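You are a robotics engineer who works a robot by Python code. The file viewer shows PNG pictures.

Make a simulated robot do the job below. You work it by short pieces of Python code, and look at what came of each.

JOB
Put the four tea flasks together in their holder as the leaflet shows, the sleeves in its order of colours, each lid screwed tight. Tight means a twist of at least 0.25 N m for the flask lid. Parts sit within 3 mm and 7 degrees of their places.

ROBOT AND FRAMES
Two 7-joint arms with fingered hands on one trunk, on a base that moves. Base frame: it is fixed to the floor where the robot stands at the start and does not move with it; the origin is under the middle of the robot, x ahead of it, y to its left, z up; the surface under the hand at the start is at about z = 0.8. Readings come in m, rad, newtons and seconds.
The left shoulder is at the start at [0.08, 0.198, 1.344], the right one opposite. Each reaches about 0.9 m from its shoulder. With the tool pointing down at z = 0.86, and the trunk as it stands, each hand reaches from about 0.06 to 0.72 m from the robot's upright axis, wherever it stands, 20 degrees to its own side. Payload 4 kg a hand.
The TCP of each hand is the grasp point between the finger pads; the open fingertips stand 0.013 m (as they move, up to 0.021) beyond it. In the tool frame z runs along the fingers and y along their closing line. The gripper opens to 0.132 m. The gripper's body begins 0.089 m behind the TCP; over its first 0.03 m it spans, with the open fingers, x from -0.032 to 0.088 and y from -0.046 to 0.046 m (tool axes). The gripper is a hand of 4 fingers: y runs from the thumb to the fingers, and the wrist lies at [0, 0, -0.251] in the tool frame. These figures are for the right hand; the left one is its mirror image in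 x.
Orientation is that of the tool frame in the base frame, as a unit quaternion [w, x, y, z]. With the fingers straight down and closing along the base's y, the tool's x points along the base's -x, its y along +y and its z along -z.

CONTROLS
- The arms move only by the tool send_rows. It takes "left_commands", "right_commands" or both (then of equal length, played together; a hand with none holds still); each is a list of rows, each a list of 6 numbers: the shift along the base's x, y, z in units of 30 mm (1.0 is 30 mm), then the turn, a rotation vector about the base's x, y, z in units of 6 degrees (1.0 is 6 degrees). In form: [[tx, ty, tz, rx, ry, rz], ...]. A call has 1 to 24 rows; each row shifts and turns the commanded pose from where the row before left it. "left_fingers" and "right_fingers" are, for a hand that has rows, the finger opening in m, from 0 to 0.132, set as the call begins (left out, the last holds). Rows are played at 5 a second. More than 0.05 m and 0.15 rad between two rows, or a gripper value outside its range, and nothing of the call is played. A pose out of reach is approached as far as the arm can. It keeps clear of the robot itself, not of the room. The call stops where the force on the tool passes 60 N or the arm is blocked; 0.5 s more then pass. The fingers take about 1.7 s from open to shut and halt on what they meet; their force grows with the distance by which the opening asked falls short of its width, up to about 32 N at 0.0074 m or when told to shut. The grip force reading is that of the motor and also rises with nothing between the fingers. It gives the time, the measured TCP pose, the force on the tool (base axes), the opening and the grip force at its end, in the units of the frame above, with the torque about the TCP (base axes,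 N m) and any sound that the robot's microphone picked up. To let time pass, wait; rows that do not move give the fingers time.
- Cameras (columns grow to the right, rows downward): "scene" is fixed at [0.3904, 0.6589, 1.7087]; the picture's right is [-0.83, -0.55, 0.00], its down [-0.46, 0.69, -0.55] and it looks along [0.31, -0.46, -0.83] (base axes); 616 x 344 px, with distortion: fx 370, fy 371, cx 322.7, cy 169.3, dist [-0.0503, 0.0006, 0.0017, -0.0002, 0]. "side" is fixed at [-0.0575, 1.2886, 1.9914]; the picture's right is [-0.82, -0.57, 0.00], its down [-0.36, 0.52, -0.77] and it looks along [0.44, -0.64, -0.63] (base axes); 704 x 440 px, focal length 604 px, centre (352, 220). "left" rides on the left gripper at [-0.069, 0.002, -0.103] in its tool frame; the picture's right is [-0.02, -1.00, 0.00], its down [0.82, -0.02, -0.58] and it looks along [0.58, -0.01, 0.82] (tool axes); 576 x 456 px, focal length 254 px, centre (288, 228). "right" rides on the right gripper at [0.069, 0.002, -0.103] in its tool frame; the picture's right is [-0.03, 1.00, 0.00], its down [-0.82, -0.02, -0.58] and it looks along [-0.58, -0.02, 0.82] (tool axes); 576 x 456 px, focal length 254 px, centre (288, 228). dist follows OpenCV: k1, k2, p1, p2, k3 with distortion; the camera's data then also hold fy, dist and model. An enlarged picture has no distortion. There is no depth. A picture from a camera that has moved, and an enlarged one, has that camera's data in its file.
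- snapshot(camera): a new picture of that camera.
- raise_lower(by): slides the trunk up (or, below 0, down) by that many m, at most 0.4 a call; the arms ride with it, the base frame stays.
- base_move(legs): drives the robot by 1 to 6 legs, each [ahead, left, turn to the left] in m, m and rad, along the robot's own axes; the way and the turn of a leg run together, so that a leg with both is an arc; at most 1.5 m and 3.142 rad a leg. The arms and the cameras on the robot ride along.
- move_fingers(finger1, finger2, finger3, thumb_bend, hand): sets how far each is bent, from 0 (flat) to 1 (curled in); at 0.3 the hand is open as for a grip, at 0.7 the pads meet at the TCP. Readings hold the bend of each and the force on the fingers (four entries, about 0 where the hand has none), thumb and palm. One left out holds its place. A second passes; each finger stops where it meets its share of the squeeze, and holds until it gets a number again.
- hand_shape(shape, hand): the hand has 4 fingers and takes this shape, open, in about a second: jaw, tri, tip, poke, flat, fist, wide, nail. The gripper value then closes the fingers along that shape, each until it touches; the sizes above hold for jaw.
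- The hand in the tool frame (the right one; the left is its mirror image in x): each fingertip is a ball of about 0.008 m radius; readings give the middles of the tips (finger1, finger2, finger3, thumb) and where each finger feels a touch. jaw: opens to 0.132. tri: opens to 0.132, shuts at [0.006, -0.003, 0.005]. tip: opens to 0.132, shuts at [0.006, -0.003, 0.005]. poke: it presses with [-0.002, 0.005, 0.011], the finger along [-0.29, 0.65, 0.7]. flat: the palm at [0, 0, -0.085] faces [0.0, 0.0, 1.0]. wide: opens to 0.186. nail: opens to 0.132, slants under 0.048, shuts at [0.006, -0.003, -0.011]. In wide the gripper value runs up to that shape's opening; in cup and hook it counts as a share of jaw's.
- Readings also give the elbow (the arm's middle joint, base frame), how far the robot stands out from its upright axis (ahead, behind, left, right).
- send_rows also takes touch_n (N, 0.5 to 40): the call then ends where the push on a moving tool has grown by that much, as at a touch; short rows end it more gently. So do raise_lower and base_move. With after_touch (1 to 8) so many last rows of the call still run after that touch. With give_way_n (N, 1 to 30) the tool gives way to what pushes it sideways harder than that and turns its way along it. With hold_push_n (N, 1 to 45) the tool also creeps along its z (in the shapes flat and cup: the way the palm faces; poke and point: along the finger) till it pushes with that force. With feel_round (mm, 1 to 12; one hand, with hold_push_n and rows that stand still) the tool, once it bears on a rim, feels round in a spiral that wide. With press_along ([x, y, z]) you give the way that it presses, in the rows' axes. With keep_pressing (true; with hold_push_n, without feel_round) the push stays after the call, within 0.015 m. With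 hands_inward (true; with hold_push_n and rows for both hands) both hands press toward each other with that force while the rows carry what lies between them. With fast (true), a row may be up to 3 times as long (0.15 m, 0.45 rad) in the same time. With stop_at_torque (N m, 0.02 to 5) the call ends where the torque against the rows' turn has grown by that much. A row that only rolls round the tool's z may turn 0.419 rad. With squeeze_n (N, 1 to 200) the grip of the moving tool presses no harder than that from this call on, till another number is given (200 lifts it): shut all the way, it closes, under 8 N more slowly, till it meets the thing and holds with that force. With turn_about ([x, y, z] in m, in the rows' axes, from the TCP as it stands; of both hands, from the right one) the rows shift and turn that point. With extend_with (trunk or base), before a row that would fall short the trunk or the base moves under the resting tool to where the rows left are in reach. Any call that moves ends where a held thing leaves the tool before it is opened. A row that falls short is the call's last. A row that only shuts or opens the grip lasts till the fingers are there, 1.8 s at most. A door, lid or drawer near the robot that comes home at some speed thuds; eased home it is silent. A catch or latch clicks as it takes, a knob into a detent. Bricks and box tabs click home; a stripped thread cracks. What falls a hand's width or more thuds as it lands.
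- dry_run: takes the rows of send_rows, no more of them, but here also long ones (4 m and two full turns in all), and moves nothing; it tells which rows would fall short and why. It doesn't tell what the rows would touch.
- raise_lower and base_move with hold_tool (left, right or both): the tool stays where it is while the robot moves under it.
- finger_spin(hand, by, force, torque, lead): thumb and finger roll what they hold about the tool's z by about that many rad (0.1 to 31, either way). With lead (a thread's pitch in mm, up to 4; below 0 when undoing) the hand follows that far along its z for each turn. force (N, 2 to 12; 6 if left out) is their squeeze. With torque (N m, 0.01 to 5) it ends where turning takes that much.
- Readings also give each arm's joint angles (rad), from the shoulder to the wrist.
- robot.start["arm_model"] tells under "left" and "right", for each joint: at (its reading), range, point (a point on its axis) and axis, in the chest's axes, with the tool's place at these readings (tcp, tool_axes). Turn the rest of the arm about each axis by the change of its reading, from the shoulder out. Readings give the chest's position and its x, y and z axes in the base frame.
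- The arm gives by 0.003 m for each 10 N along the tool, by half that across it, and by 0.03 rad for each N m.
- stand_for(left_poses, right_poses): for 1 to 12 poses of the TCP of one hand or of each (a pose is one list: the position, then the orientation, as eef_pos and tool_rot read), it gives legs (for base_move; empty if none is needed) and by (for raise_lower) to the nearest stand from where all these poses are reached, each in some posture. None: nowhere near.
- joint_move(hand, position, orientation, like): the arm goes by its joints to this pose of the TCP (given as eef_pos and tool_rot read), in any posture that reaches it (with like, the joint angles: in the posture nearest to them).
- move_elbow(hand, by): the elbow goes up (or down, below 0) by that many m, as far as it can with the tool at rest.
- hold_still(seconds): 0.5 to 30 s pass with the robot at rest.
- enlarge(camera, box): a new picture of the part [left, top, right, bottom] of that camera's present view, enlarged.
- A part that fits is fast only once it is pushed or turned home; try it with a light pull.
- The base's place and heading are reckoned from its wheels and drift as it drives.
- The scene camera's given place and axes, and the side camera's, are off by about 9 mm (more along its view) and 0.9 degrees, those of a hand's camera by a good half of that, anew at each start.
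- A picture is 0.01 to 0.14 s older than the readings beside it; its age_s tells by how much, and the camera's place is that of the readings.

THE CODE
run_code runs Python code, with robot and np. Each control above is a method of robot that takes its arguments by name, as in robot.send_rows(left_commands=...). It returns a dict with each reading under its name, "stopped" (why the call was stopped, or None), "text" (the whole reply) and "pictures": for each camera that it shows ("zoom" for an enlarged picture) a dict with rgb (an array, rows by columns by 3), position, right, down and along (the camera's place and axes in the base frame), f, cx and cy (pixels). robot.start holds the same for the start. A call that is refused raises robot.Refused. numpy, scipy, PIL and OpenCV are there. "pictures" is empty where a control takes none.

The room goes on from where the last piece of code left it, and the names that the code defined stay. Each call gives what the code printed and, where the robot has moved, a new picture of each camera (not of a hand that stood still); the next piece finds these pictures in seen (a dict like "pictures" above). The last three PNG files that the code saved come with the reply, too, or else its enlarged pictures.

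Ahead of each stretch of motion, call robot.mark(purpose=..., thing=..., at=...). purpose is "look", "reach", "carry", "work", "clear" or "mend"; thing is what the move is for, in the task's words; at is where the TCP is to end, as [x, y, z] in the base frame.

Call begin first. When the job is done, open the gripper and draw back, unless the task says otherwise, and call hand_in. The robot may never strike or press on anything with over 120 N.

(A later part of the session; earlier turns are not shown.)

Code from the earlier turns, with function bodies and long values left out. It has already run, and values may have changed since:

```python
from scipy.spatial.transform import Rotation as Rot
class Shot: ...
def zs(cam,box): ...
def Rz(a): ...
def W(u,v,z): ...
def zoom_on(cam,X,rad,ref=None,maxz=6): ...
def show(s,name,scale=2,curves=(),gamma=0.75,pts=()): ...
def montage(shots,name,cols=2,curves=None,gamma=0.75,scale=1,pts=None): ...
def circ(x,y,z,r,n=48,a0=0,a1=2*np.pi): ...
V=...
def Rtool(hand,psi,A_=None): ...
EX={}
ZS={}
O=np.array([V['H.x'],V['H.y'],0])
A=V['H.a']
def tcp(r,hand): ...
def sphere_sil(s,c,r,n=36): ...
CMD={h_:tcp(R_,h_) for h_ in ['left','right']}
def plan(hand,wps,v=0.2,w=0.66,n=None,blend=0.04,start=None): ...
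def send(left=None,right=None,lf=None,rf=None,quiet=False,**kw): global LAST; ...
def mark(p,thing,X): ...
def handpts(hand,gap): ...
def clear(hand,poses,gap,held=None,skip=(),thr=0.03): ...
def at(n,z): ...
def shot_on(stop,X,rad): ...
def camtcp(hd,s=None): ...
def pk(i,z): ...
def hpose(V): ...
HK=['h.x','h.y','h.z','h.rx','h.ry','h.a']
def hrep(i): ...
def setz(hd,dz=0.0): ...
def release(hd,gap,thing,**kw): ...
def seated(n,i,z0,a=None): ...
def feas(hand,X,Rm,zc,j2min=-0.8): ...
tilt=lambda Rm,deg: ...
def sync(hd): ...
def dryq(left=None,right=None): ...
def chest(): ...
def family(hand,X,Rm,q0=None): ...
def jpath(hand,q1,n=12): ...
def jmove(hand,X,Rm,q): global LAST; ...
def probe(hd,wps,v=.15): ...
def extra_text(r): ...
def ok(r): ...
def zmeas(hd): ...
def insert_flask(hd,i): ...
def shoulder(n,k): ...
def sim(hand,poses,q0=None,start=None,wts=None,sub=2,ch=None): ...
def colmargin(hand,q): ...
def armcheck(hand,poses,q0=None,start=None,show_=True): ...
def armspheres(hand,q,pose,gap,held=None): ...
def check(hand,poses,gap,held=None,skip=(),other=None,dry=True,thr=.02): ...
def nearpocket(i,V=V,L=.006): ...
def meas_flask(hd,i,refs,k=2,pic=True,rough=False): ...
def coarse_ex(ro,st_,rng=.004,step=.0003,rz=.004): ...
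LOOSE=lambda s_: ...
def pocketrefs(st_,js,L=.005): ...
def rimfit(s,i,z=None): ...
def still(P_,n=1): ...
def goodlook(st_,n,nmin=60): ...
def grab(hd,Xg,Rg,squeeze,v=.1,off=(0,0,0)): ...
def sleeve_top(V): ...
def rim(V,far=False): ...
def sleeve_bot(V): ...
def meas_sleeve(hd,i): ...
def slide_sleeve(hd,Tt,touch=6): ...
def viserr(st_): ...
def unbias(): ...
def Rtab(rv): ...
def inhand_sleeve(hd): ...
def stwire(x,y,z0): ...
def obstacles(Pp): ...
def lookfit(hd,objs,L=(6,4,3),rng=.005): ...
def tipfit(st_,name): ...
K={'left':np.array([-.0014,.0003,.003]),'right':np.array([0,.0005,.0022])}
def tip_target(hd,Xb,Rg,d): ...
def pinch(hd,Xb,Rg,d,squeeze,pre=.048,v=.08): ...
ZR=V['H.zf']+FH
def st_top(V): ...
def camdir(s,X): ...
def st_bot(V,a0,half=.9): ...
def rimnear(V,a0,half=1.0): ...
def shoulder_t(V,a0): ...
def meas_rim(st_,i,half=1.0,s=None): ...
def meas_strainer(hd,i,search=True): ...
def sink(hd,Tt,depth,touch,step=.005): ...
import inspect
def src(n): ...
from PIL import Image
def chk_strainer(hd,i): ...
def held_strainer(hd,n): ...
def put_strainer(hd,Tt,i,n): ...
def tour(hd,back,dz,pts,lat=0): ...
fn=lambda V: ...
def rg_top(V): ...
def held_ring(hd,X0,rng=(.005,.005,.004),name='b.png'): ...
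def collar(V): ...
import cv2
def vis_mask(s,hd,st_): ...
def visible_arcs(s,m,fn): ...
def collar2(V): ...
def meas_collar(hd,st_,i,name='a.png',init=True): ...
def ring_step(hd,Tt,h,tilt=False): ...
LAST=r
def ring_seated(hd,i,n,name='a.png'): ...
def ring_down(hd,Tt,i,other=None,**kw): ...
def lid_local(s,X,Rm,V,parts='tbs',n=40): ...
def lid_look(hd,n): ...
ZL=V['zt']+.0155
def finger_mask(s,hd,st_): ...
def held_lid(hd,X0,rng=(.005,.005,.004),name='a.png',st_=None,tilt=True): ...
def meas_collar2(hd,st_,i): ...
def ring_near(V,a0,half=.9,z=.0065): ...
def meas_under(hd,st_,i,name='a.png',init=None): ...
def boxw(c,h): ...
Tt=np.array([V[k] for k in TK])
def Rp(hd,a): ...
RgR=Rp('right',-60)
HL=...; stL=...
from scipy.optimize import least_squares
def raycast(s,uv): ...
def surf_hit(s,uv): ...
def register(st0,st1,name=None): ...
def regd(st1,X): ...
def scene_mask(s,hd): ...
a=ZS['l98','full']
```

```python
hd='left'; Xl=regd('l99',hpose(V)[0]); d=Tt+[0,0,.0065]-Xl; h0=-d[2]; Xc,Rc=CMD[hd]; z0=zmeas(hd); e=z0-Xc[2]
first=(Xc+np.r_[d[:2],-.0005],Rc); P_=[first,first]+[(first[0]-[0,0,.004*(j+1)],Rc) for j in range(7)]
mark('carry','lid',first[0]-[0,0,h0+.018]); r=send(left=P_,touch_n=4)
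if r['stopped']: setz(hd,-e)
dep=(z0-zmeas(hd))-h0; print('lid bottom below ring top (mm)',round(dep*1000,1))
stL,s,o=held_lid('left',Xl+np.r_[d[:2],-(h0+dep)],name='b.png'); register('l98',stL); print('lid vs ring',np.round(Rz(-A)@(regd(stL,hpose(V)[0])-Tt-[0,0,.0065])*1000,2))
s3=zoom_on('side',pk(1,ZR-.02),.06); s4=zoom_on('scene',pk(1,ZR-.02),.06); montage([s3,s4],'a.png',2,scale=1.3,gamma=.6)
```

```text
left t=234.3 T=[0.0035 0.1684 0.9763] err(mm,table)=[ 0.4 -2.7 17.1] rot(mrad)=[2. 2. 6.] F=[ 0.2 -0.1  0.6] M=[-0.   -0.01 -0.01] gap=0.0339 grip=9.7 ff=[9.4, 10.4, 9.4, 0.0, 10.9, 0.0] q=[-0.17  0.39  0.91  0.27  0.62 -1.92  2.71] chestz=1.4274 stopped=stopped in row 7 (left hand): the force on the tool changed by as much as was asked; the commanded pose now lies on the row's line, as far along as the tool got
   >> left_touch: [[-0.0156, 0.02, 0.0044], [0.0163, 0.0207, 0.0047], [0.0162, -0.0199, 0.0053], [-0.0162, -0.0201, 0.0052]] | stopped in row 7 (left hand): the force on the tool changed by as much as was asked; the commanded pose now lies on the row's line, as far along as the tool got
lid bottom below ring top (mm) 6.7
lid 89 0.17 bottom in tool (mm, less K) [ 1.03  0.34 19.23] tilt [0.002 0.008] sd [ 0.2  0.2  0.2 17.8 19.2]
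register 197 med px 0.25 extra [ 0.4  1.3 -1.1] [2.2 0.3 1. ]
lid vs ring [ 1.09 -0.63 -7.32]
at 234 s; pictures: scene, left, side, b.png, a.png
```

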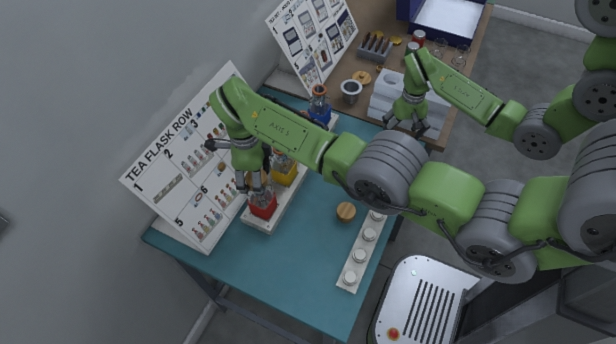

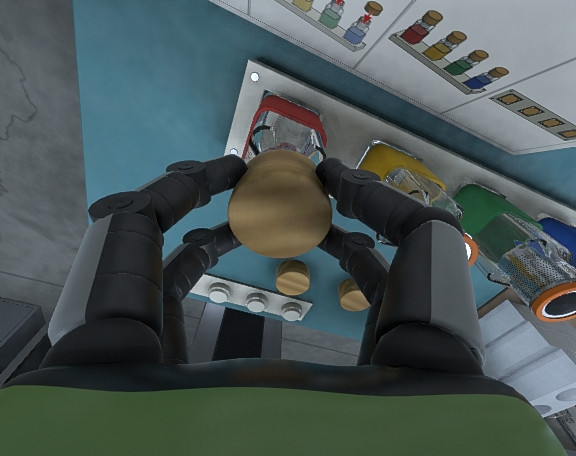

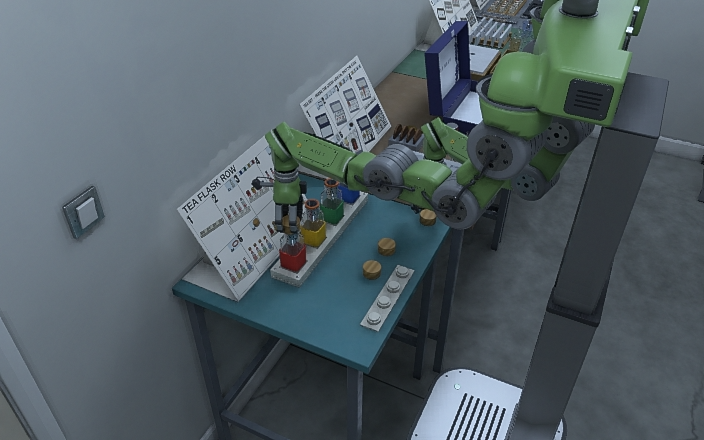

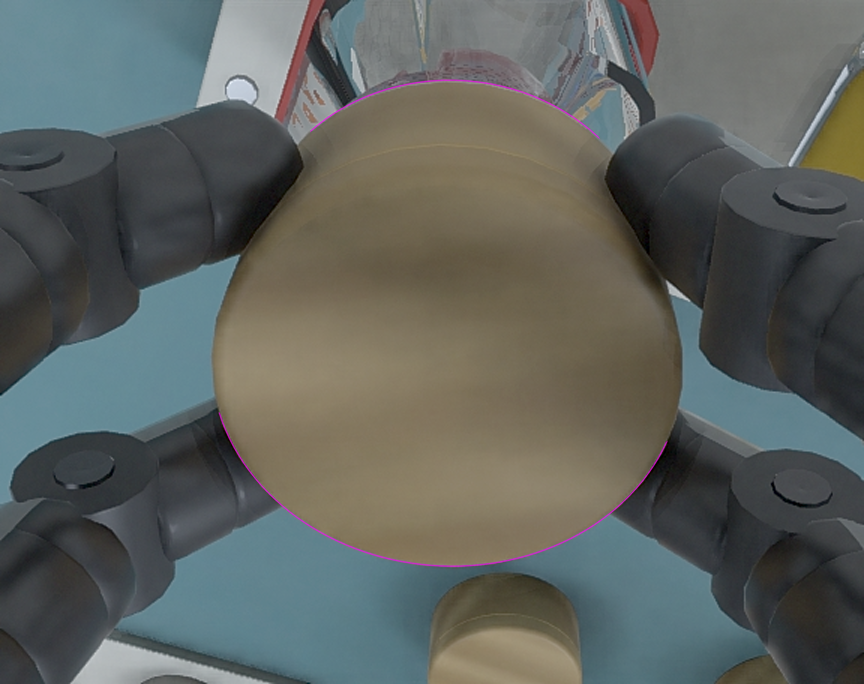

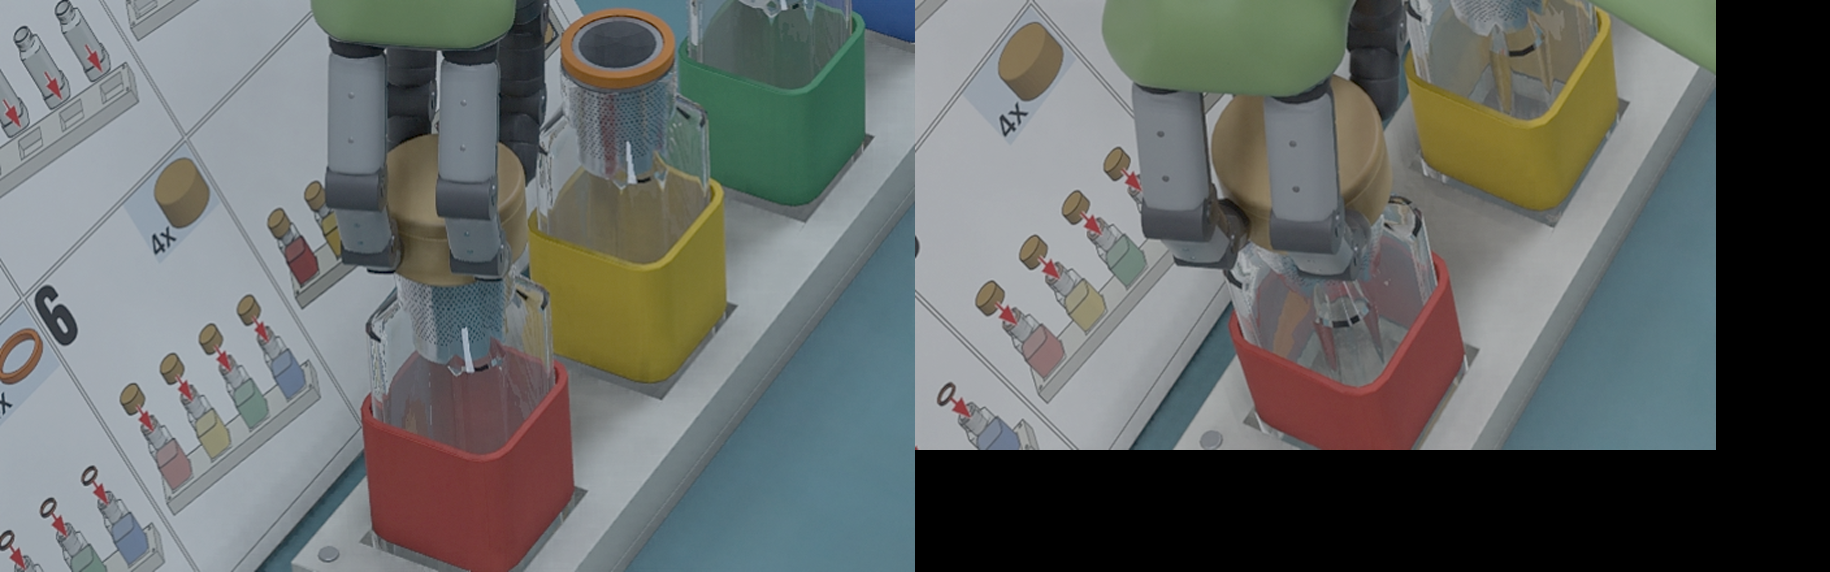

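```python
HL={k:V[k] for k in HK}
sa=shot_on(stL,pk(3,ZR-.012),.035); sb=zoom_on('side',pk(2,ZR-.012),.03); sc=zoom_on('scene',pk(2,ZR-.012),.03)
sd_=zs('side',[215,175,300,228])
def neckc(i): return [circ(*pk(i,0)[:2],ZR-z,.0203) for z in (0,.005,.01,.015,.02)]
montage([sa,sb,sc,sd_],'a.png',2,scale=1.35,gamma=.6)
s5=zoom_on('scene',W(.151,.127,.927),.2); show(s5,'b.png',2.5,gamma=.7)
```

```text
at 234 s; pictures: a.png, b.png
```

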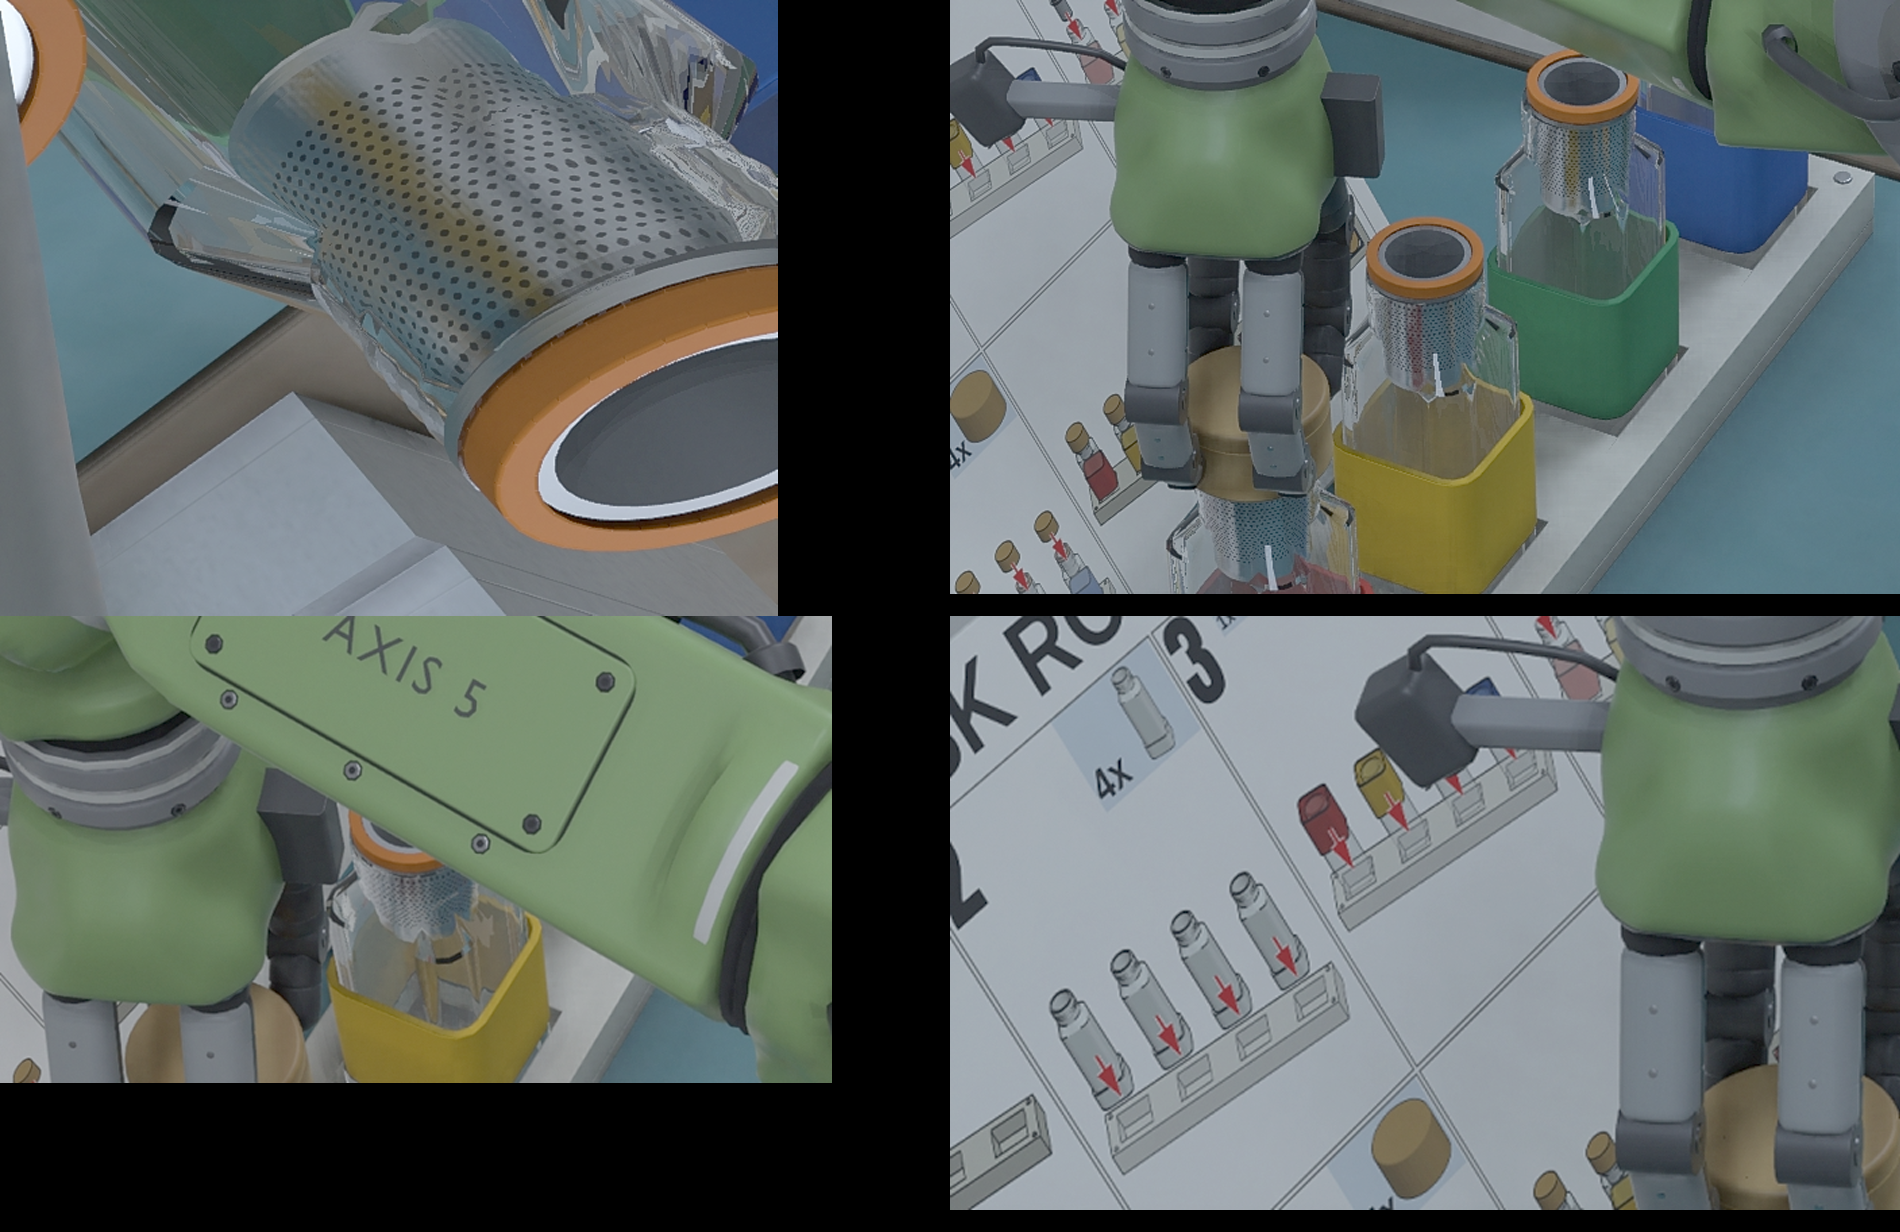

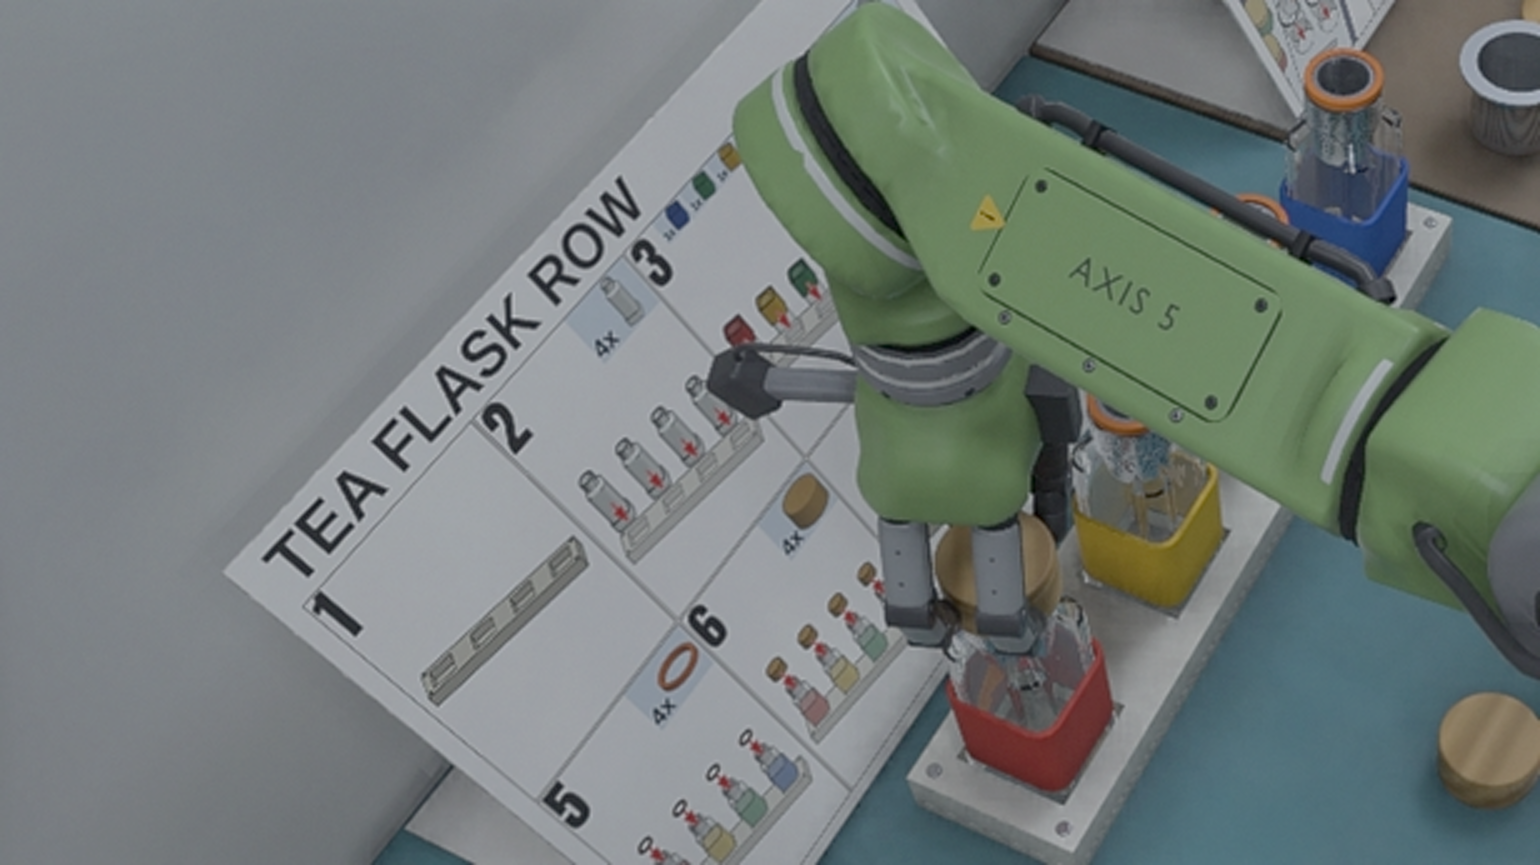

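```python
hd='left'; Xc,Rc=CMD[hd]; Xl=regd(stL,hpose(V)[0]); z0=zmeas(hd); e=z0-Xc[2]; sh=Rz(A)@np.array([-.0014,.0013,0])
first=(Xc+sh+[0,0,.0005],Rc); P_=[first,first]+[(first[0]-[0,0,.003*(j+1)],Rc) for j in range(6)]
mark('carry','lid',first[0]-[0,0,.012]); r=send(left=P_,touch_n=4)
if r['stopped']: setz(hd,-e)
dz=z0-zmeas(hd); print('sank',round(dz*1000,1))
stL,s,o=held_lid('left',Xl+sh-[0,0,dz],name='b.png'); register('l98',stL); print('lid vs ring',np.round(Rz(-A)@(regd(stL,hpose(V)[0])-Tt-[0,0,.0065])*1000,2))
s3=zoom_on('side',pk(1,ZR-.02),.06); s4=zoom_on('scene',pk(1,ZR-.02),.06); montage([s3,s4],'a.png',2,scale=1.3,gamma=.6)
```

```text
left t=236.0 T=[0.0009 0.1715 0.9721] err(mm,table)=[-0.8 -0.9 13.2] rot(mrad)=[-0.  2.  6.] F=[-0.1 -0.5  1.2] M=[-0.01 -0.05 -0.02] gap=0.0343 grip=10.3 ff=[9.7, 10.5, 9.5, 0.1, 11.0, 0.1] q=[-0.16  0.38  0.91  0.28  0.62 -1.91  2.7 ] chestz=1.4274 stopped=stopped in row 6 (left hand): the force on the tool changed by as much as was asked; the commanded pose now lies on the row's line, as far along as the tool got
   >> left_touch: [[-0.0164, 0.0197, 0.0057], [0.0162, 0.0205, 0.0044], [0.0157, -0.0201, 0.0053], [-0.0165, -0.0196, 0.0049]] | stopped in row 6 (left hand): the force on the tool changed by as much as was asked; the commanded pose now lies on the row's line, as far along as the tool got
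sank 4.4
lid 89 0.16 bottom in tool (mm, less K) [ 1.13  0.3  19.22] tilt [-0.003  0.002] sd [ 0.2  0.2  0.2 17.8 19. ]
register 186 med px 0.3 extra [-0.5  0.4 -0.4] [ 4.8 -1.1  2.3]
lid vs ring [ -0.82   0.79 -11.41]
at 236 s; pictures: scene, left, side, b.png, a.png
```

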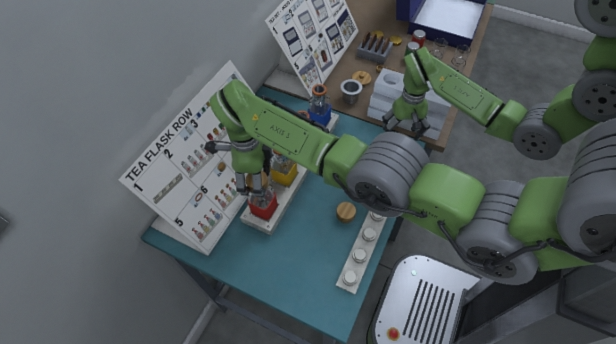

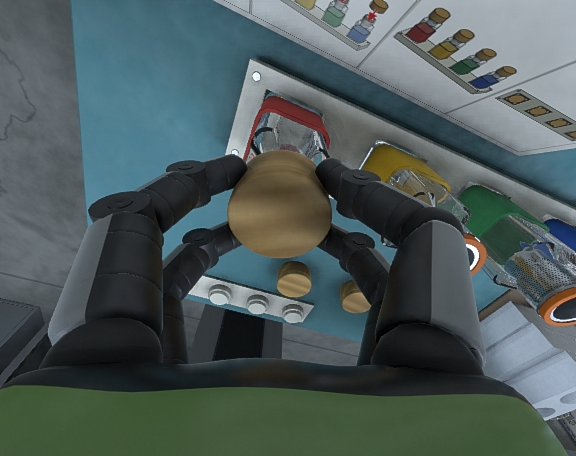

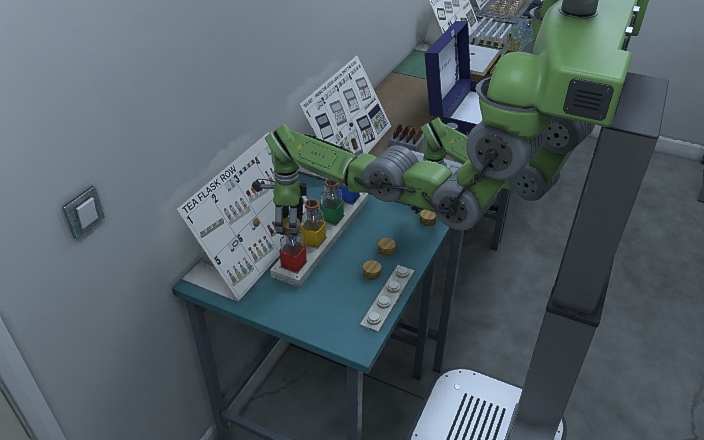

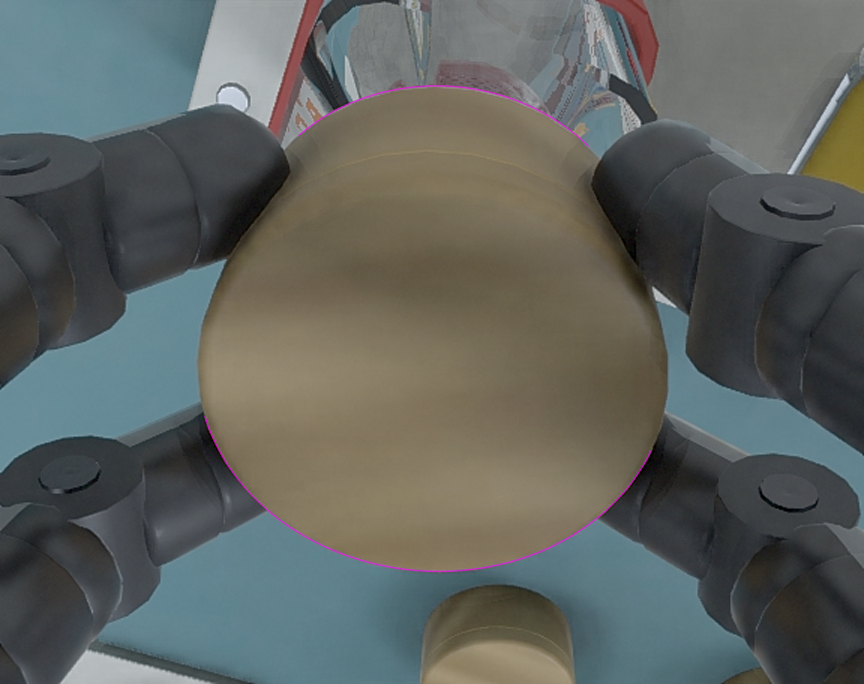

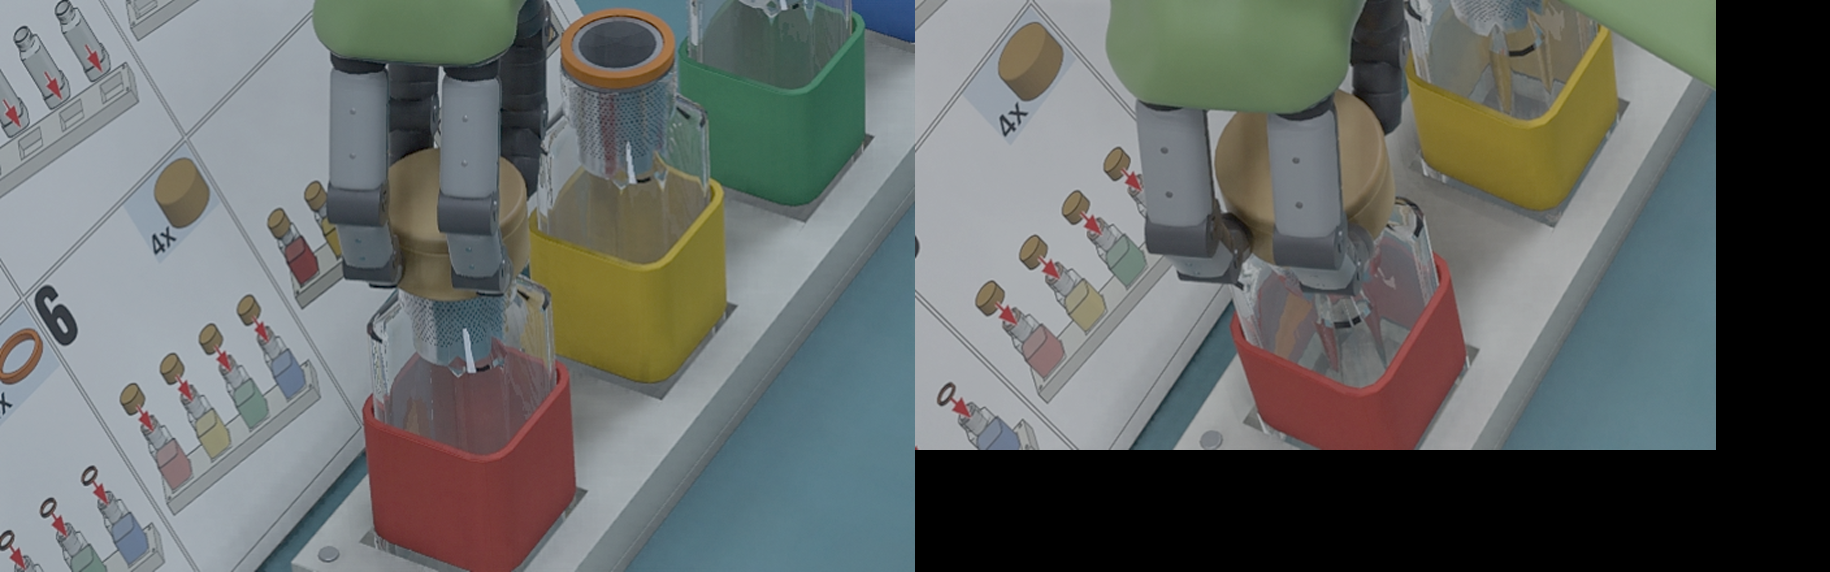

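```python
def psi_now(hd):
    R_=tcp(LAST,hd)[1]@Rtool(hd,0).T; return np.degrees(np.arctan2(R_[1,0],R_[0,0]))
def turn(hd,steps,push=5,tq=.3,shift=(0,0,0),**kw):
    Xc,Rc=CMD[hd]; z0=zmeas(hd); e=z0-Xc[2]; q0=LAST[hd+'_joint angles'][6]; R0_=tcp(LAST,hd)[1]; X=Xc+Rz(A)@np.array(shift)/1000
    P_=[(X,Rz(-a)@Rc) for a in np.cumsum(steps)]
    if push: kw['hold_push_n']=push
    if tq: kw['stop_at_torque']=tq
    r=send(**{hd:P_},**kw)
    R1=tcp(r,hd)[1]; Dm=R1@R0_.T; a=-np.arctan2(Dm[1,0],Dm[0,0]); est=abs(r[hd+'_joint angles'][6]-q0); a+=2*np.pi*np.round((np.sign(sum(steps))*est-a)/(2*np.pi))
    if r['stopped']: CMD[hd]=(X,Rz(-a)@Rc)
    setz(hd,-e); print('turned',round(np.degrees(a),1),'deg, sank',round((z0-zmeas(hd))*1000,1),'mm, torque z',r[hd+'_wrist_torque'][2],'q7',r[hd+'_joint angles'][6]); return r
def lid_state(hd,ref,Tt,name='b.png'):
    Xc,Rc=camtcp(hd); X0=Xc+Rc@(K[hd]+[.001*(1 if hd=='left' else -1),0,.0195])
    st_,s,o=held_lid(hd,X0,name=name); X=hpose(V)[0]; print('lid vs ring (readings)',np.round(Rz(-A)@(X-Tt-[0,0,.0065])*1000,2)); return st_
TT={1:Tt.copy()}
mark('work','lid',CMD['left'][0]-[0,0,.008]); r=turn('left',[.12]+[.2]*9+[.12],push=5,tq=.25,shift=(.5,0,0))
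stL=lid_state('left','l98',Tt)
s3=zoom_on('side',pk(1,ZR-.02),.06); s4=zoom_on('scene',pk(1,ZR-.02),.06); montage([s3,s4],'a.png',2,scale=1.3,gamma=.6)
```

```text
left t=238.8 T=[0.0016 0.171  0.9696] err(mm,table)=[-0.6 -1.4 -2.4] rot(mrad)=[4. 1. 3.] F=[-0.5 -0.7  3.3] M=[-0.07  0.05  0.05] gap=0.0346 grip=9.8 ff=[9.5, 9.8, 8.6, 0.1, 11.9, 0.0] q=[-0.16  0.4   0.75  0.5   0.66 -2.02  0.71] chestz=1.4268 stopped=None
   >> left_touch: [[-0.0158, 0.0189, 0.0051], [0.0156, 0.0201, 0.0042], [0.0154, -0.0197, 0.0047], [-0.0157, -0.0205, 0.0045]]
turned 117.0 deg, sank 2.1 mm, torque z 0.05 q7 0.712
lid 88 0.15 bottom in tool (mm, less K) [ 0.95  0.18 18.9 ] tilt [ 0.001 -0.003] sd [ 0.2  0.2  0.2 18.5 17.9]
lid vs ring (readings) [ -1.26  -0.87 -12.12]
at 239 s; pictures: scene, left, side, b.png, a.png
```

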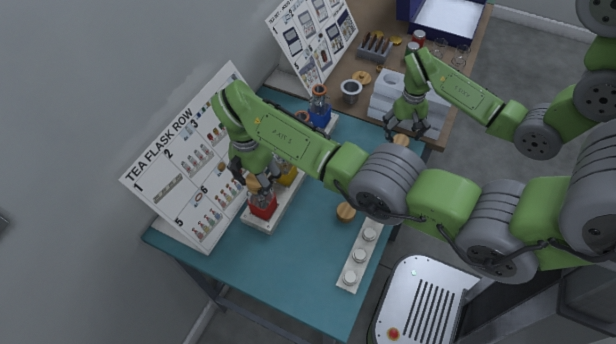

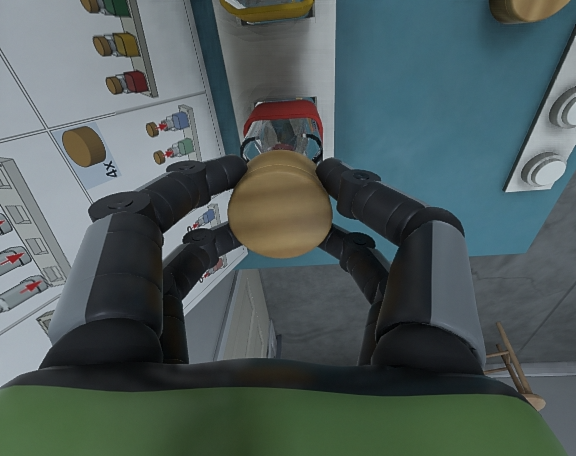

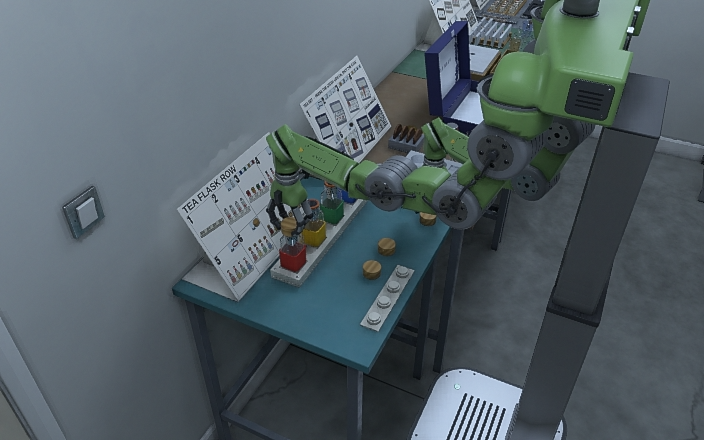

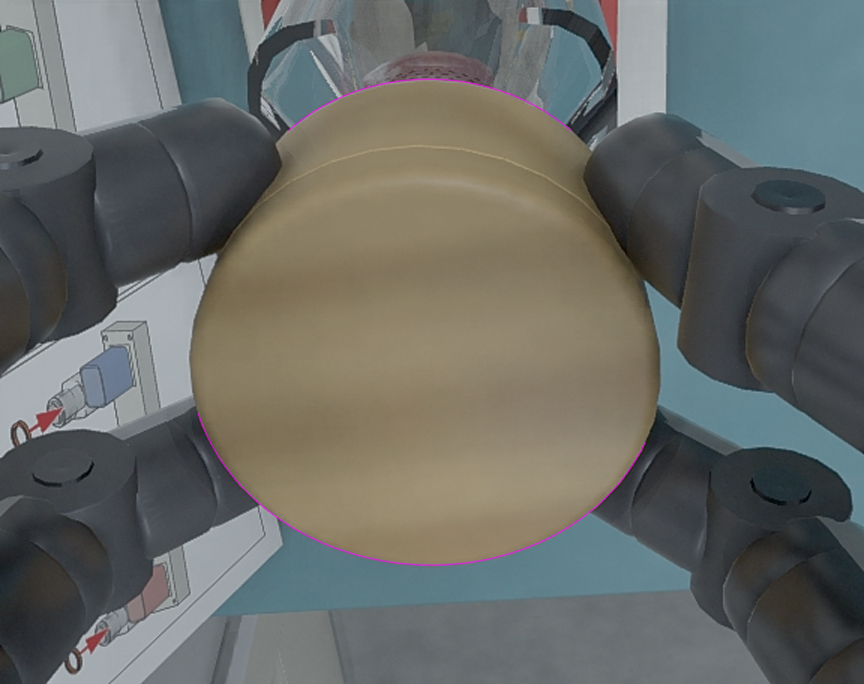

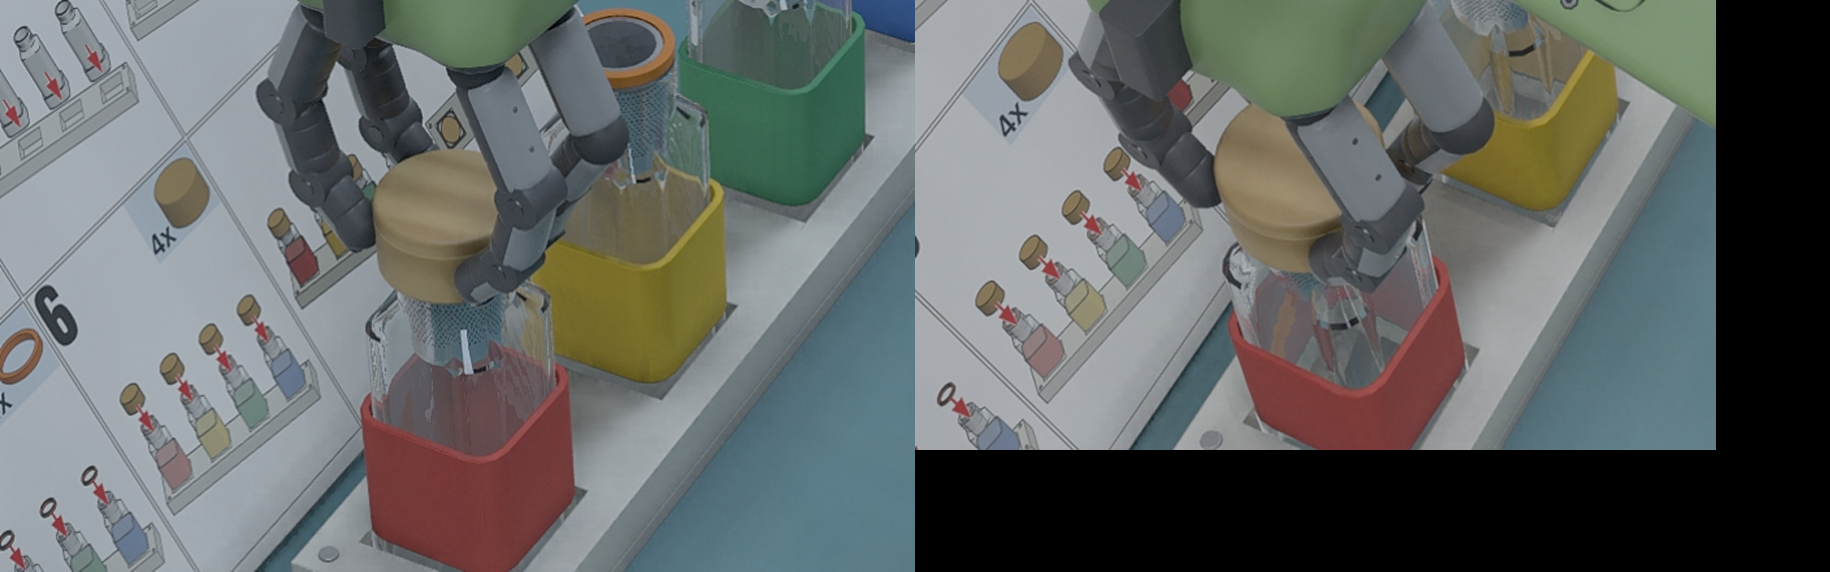

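```python
r=turn('left',[.15]+[.25]*13+[.15],push=4,tq=.22)
stL=lid_state('left','l98',Tt)
s3=zoom_on('side',pk(1,ZR-.02),.06); s4=zoom_on('scene',pk(1,ZR-.02),.06); montage([s3,s4],'a.png',2,scale=1.3,gamma=.6)
```

```text
left t=242.3 T=[0.001  0.1716 0.9684] err(mm,table)=[-1.3 -0.8 -1.5] rot(mrad)=[3. 4. 1.] F=[0.1 0.8 3. ] M=[-0.01 -0.05  0.03] gap=0.0343 grip=9.9 ff=[9.5, 10.3, 8.7, 0.1, 11.3, 0.0] q=[-0.16  0.49  0.42  0.83  0.76 -2.17 -2.75] chestz=1.4276 stopped=None
   >> left_touch: [[-0.0161, 0.0203, 0.0046], [0.0168, 0.0206, 0.0046], [0.0154, -0.0197, 0.006], [-0.0159, -0.0203, 0.0053]]
turned 203.5 deg, sank 1.0 mm, torque z 0.03 q7 -2.754
lid 88 0.14 bottom in tool (mm, less K) [ 1.07  0.22 18.93] tilt [ 0.001 -0.   ] sd [ 0.2  0.2  0.2 18.3 18.4]
lid vs ring (readings) [ -1.25   2.31 -12.98]
at 242 s; pictures: scene, left, side, b.png, a.png
```

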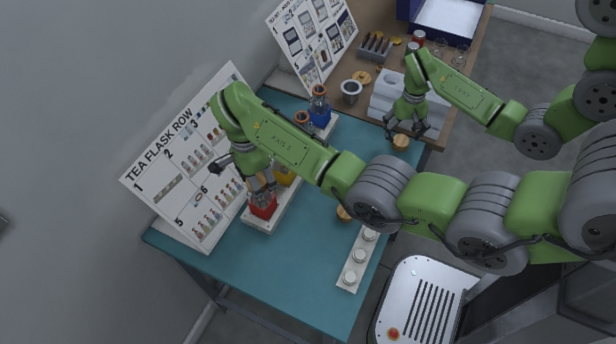

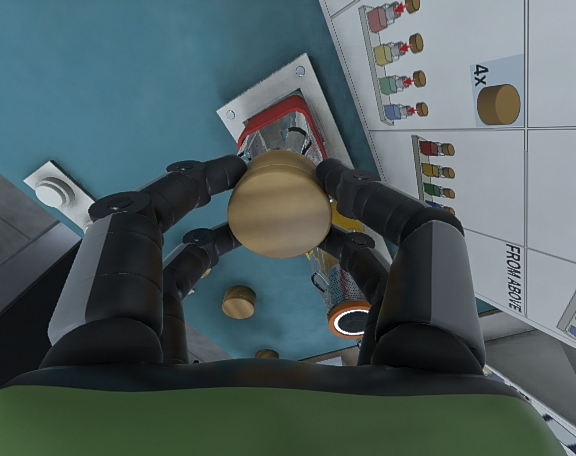

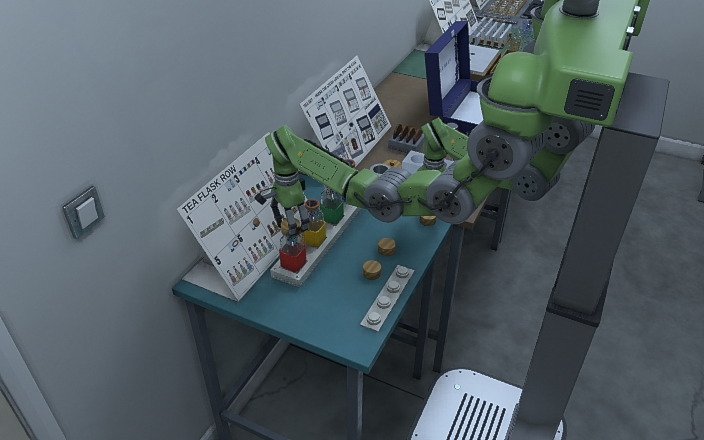

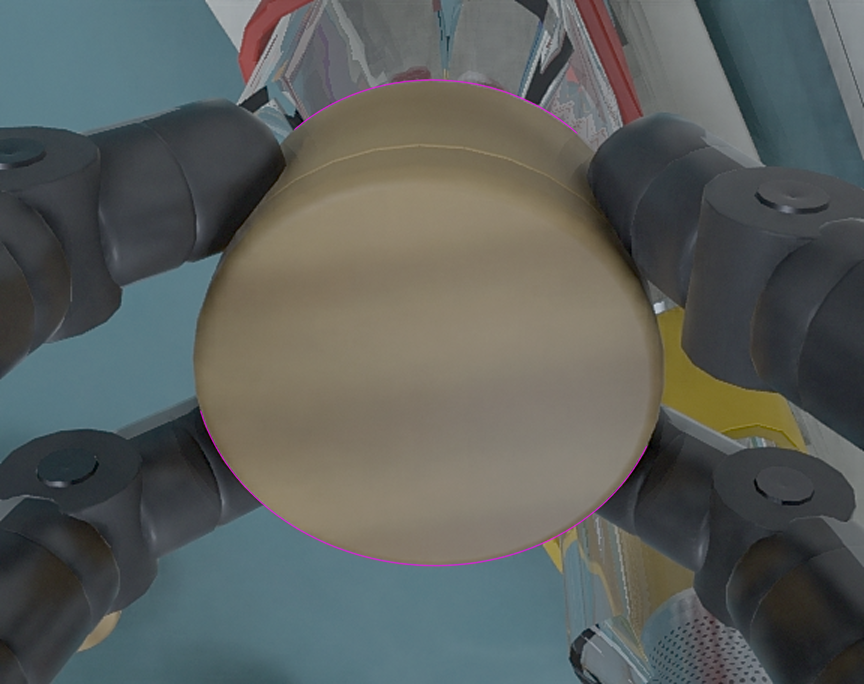

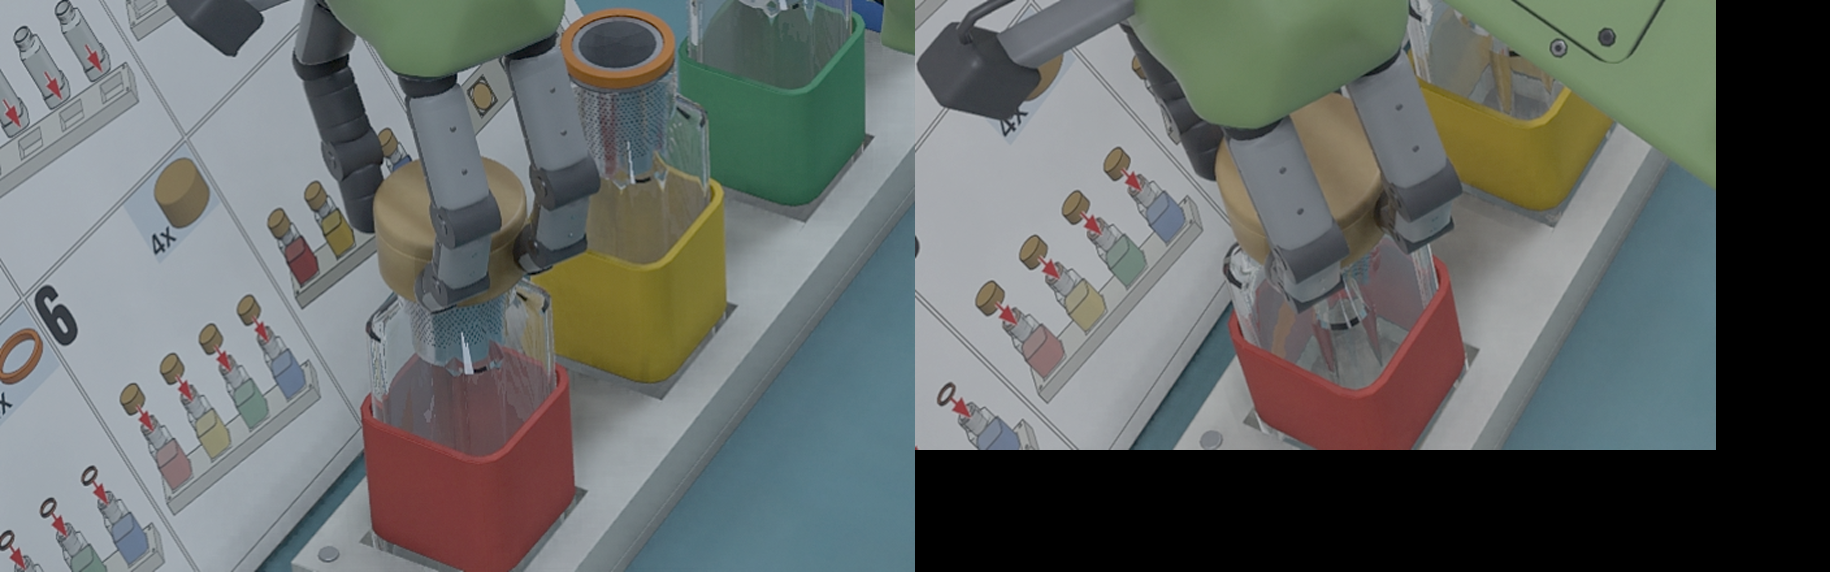

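```python
def rollback(hd,ang,n=None,lead=3,dz=0):
    Xc,Rc=CMD[hd]; n=n or int(np.ceil(ang/.40))+1; k=np.ones(n); k[0]=.5; k[-1]=.5; a=np.cumsum(k)/k.sum()*ang
    return [(Xc,Rc)]*lead+[(Xc+[0,0,dz*x/ang],Rz(x)@Rc) for x in a]
PL=rollback('left',5.62,lead=2)
dR=lid_look('right','lD'); XgR=tip_target('right',at('lD',ZL),RgR,dR); PR=still(plan('right',[(XgR,RgR)],n=5))
g=check('left',PL,.052,other=PR,skip=('lA',)); clear('right',PR,.06)
if g:
    mark('work','lid',CMD['left'][0]); r=send(left=PL,right=PR,lf=.052,fast=True)
    dR=lid_look('right','lD'); remR=tip_target('right',at('lD',ZL),RgR,dR)-CMD['right'][0]; print('remaining R',np.round(Rz(-A)@remR*1000,1))
    stL=lid_state('left','l98',Tt)
    s3=zoom_on('side',pk(1,ZR-.02),.06); s4=zoom_on('scene',pk(1,ZR-.02),.06); montage([s3,s4],'a.png',2,scale=1.3,gamma=.6)
```

```text
lD 121 0.13 extra [-0.4  2.7  0.7]
   seen err [-2.4  2.7  3.3]
clear left 18 rows {'f1': (0.0056, 12), 'sA': (0.0076, 6), 'r1': (0.0076, 6)}
arm left: column 0.154 (row 14, end 0.157) ikerr 0.1 limit j4 0.09 elbow z 1.21 q [-0.16  0.42  0.96  0.13  0.57 -1.81  2.67]
arm right: column 0.024 (row 1, end 0.033) ikerr 0.1 limit j5 0.34 elbow z 1.10 q [ 0.27 -0.36  0.38  1.55  2.52  1.91  1.74]
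   arm-arm 0.221 (row 1)
dry: every row is in reach
clear right 6 rows {'foam': (0.0118, 5), 'lD': (0.006, 5), 'table': (-0.0016, 5)}
left t=246.8 T=[0.002  0.1703 0.9667] err(mm,table)=[-0.3 -2.2 -2.2] rot(mrad)=[3. 6. 9.] F=[-0.9 -0.9 -0.1] M=[ 0.03 -0.03  0.02] gap=0.052 grip=0.1 ff=[0.1, 0.0, 0.1, 0.1, 0.0, 0.0] q=[-0.16  0.39  0.9   0.26  0.61 -1.9   2.73] chestz=1.4236 stopped=None
right t=246.8 T=[-0.2555 -0.214   0.8173] err(mm,table)=[-0.8  0.9  1.6] rot(mrad)=[ 4. -1.  7.] F=[-0.1 -0.5  0.1] M=[-0.02 -0.04  0.02] gap=0.0616 grip=0.0 ff=[0.1, 0.0, 0.0, 0.0, 0.1, 0.1] q=[ 0.27 -0.38  0.42  1.55  2.52  1.93  1.72] chestz=1.4236 stopped=None
lD 121 0.14 extra [-1.2  3.2  1.3]
   seen err [-1.9  4.   3.2]
remaining R [-0.5 -1.3  0.1]
lid 101 0.23 bottom in tool (mm, less K) [ 0.69 -0.69 17.22] tilt [-0.002  0.005] sd [ 0.2  0.1  0.2 14.9 17.3]
lid vs ring (readings) [ -0.8    1.79 -14.75]
at 247 s; pictures: scene, right, left, side, b.png, a.png
```

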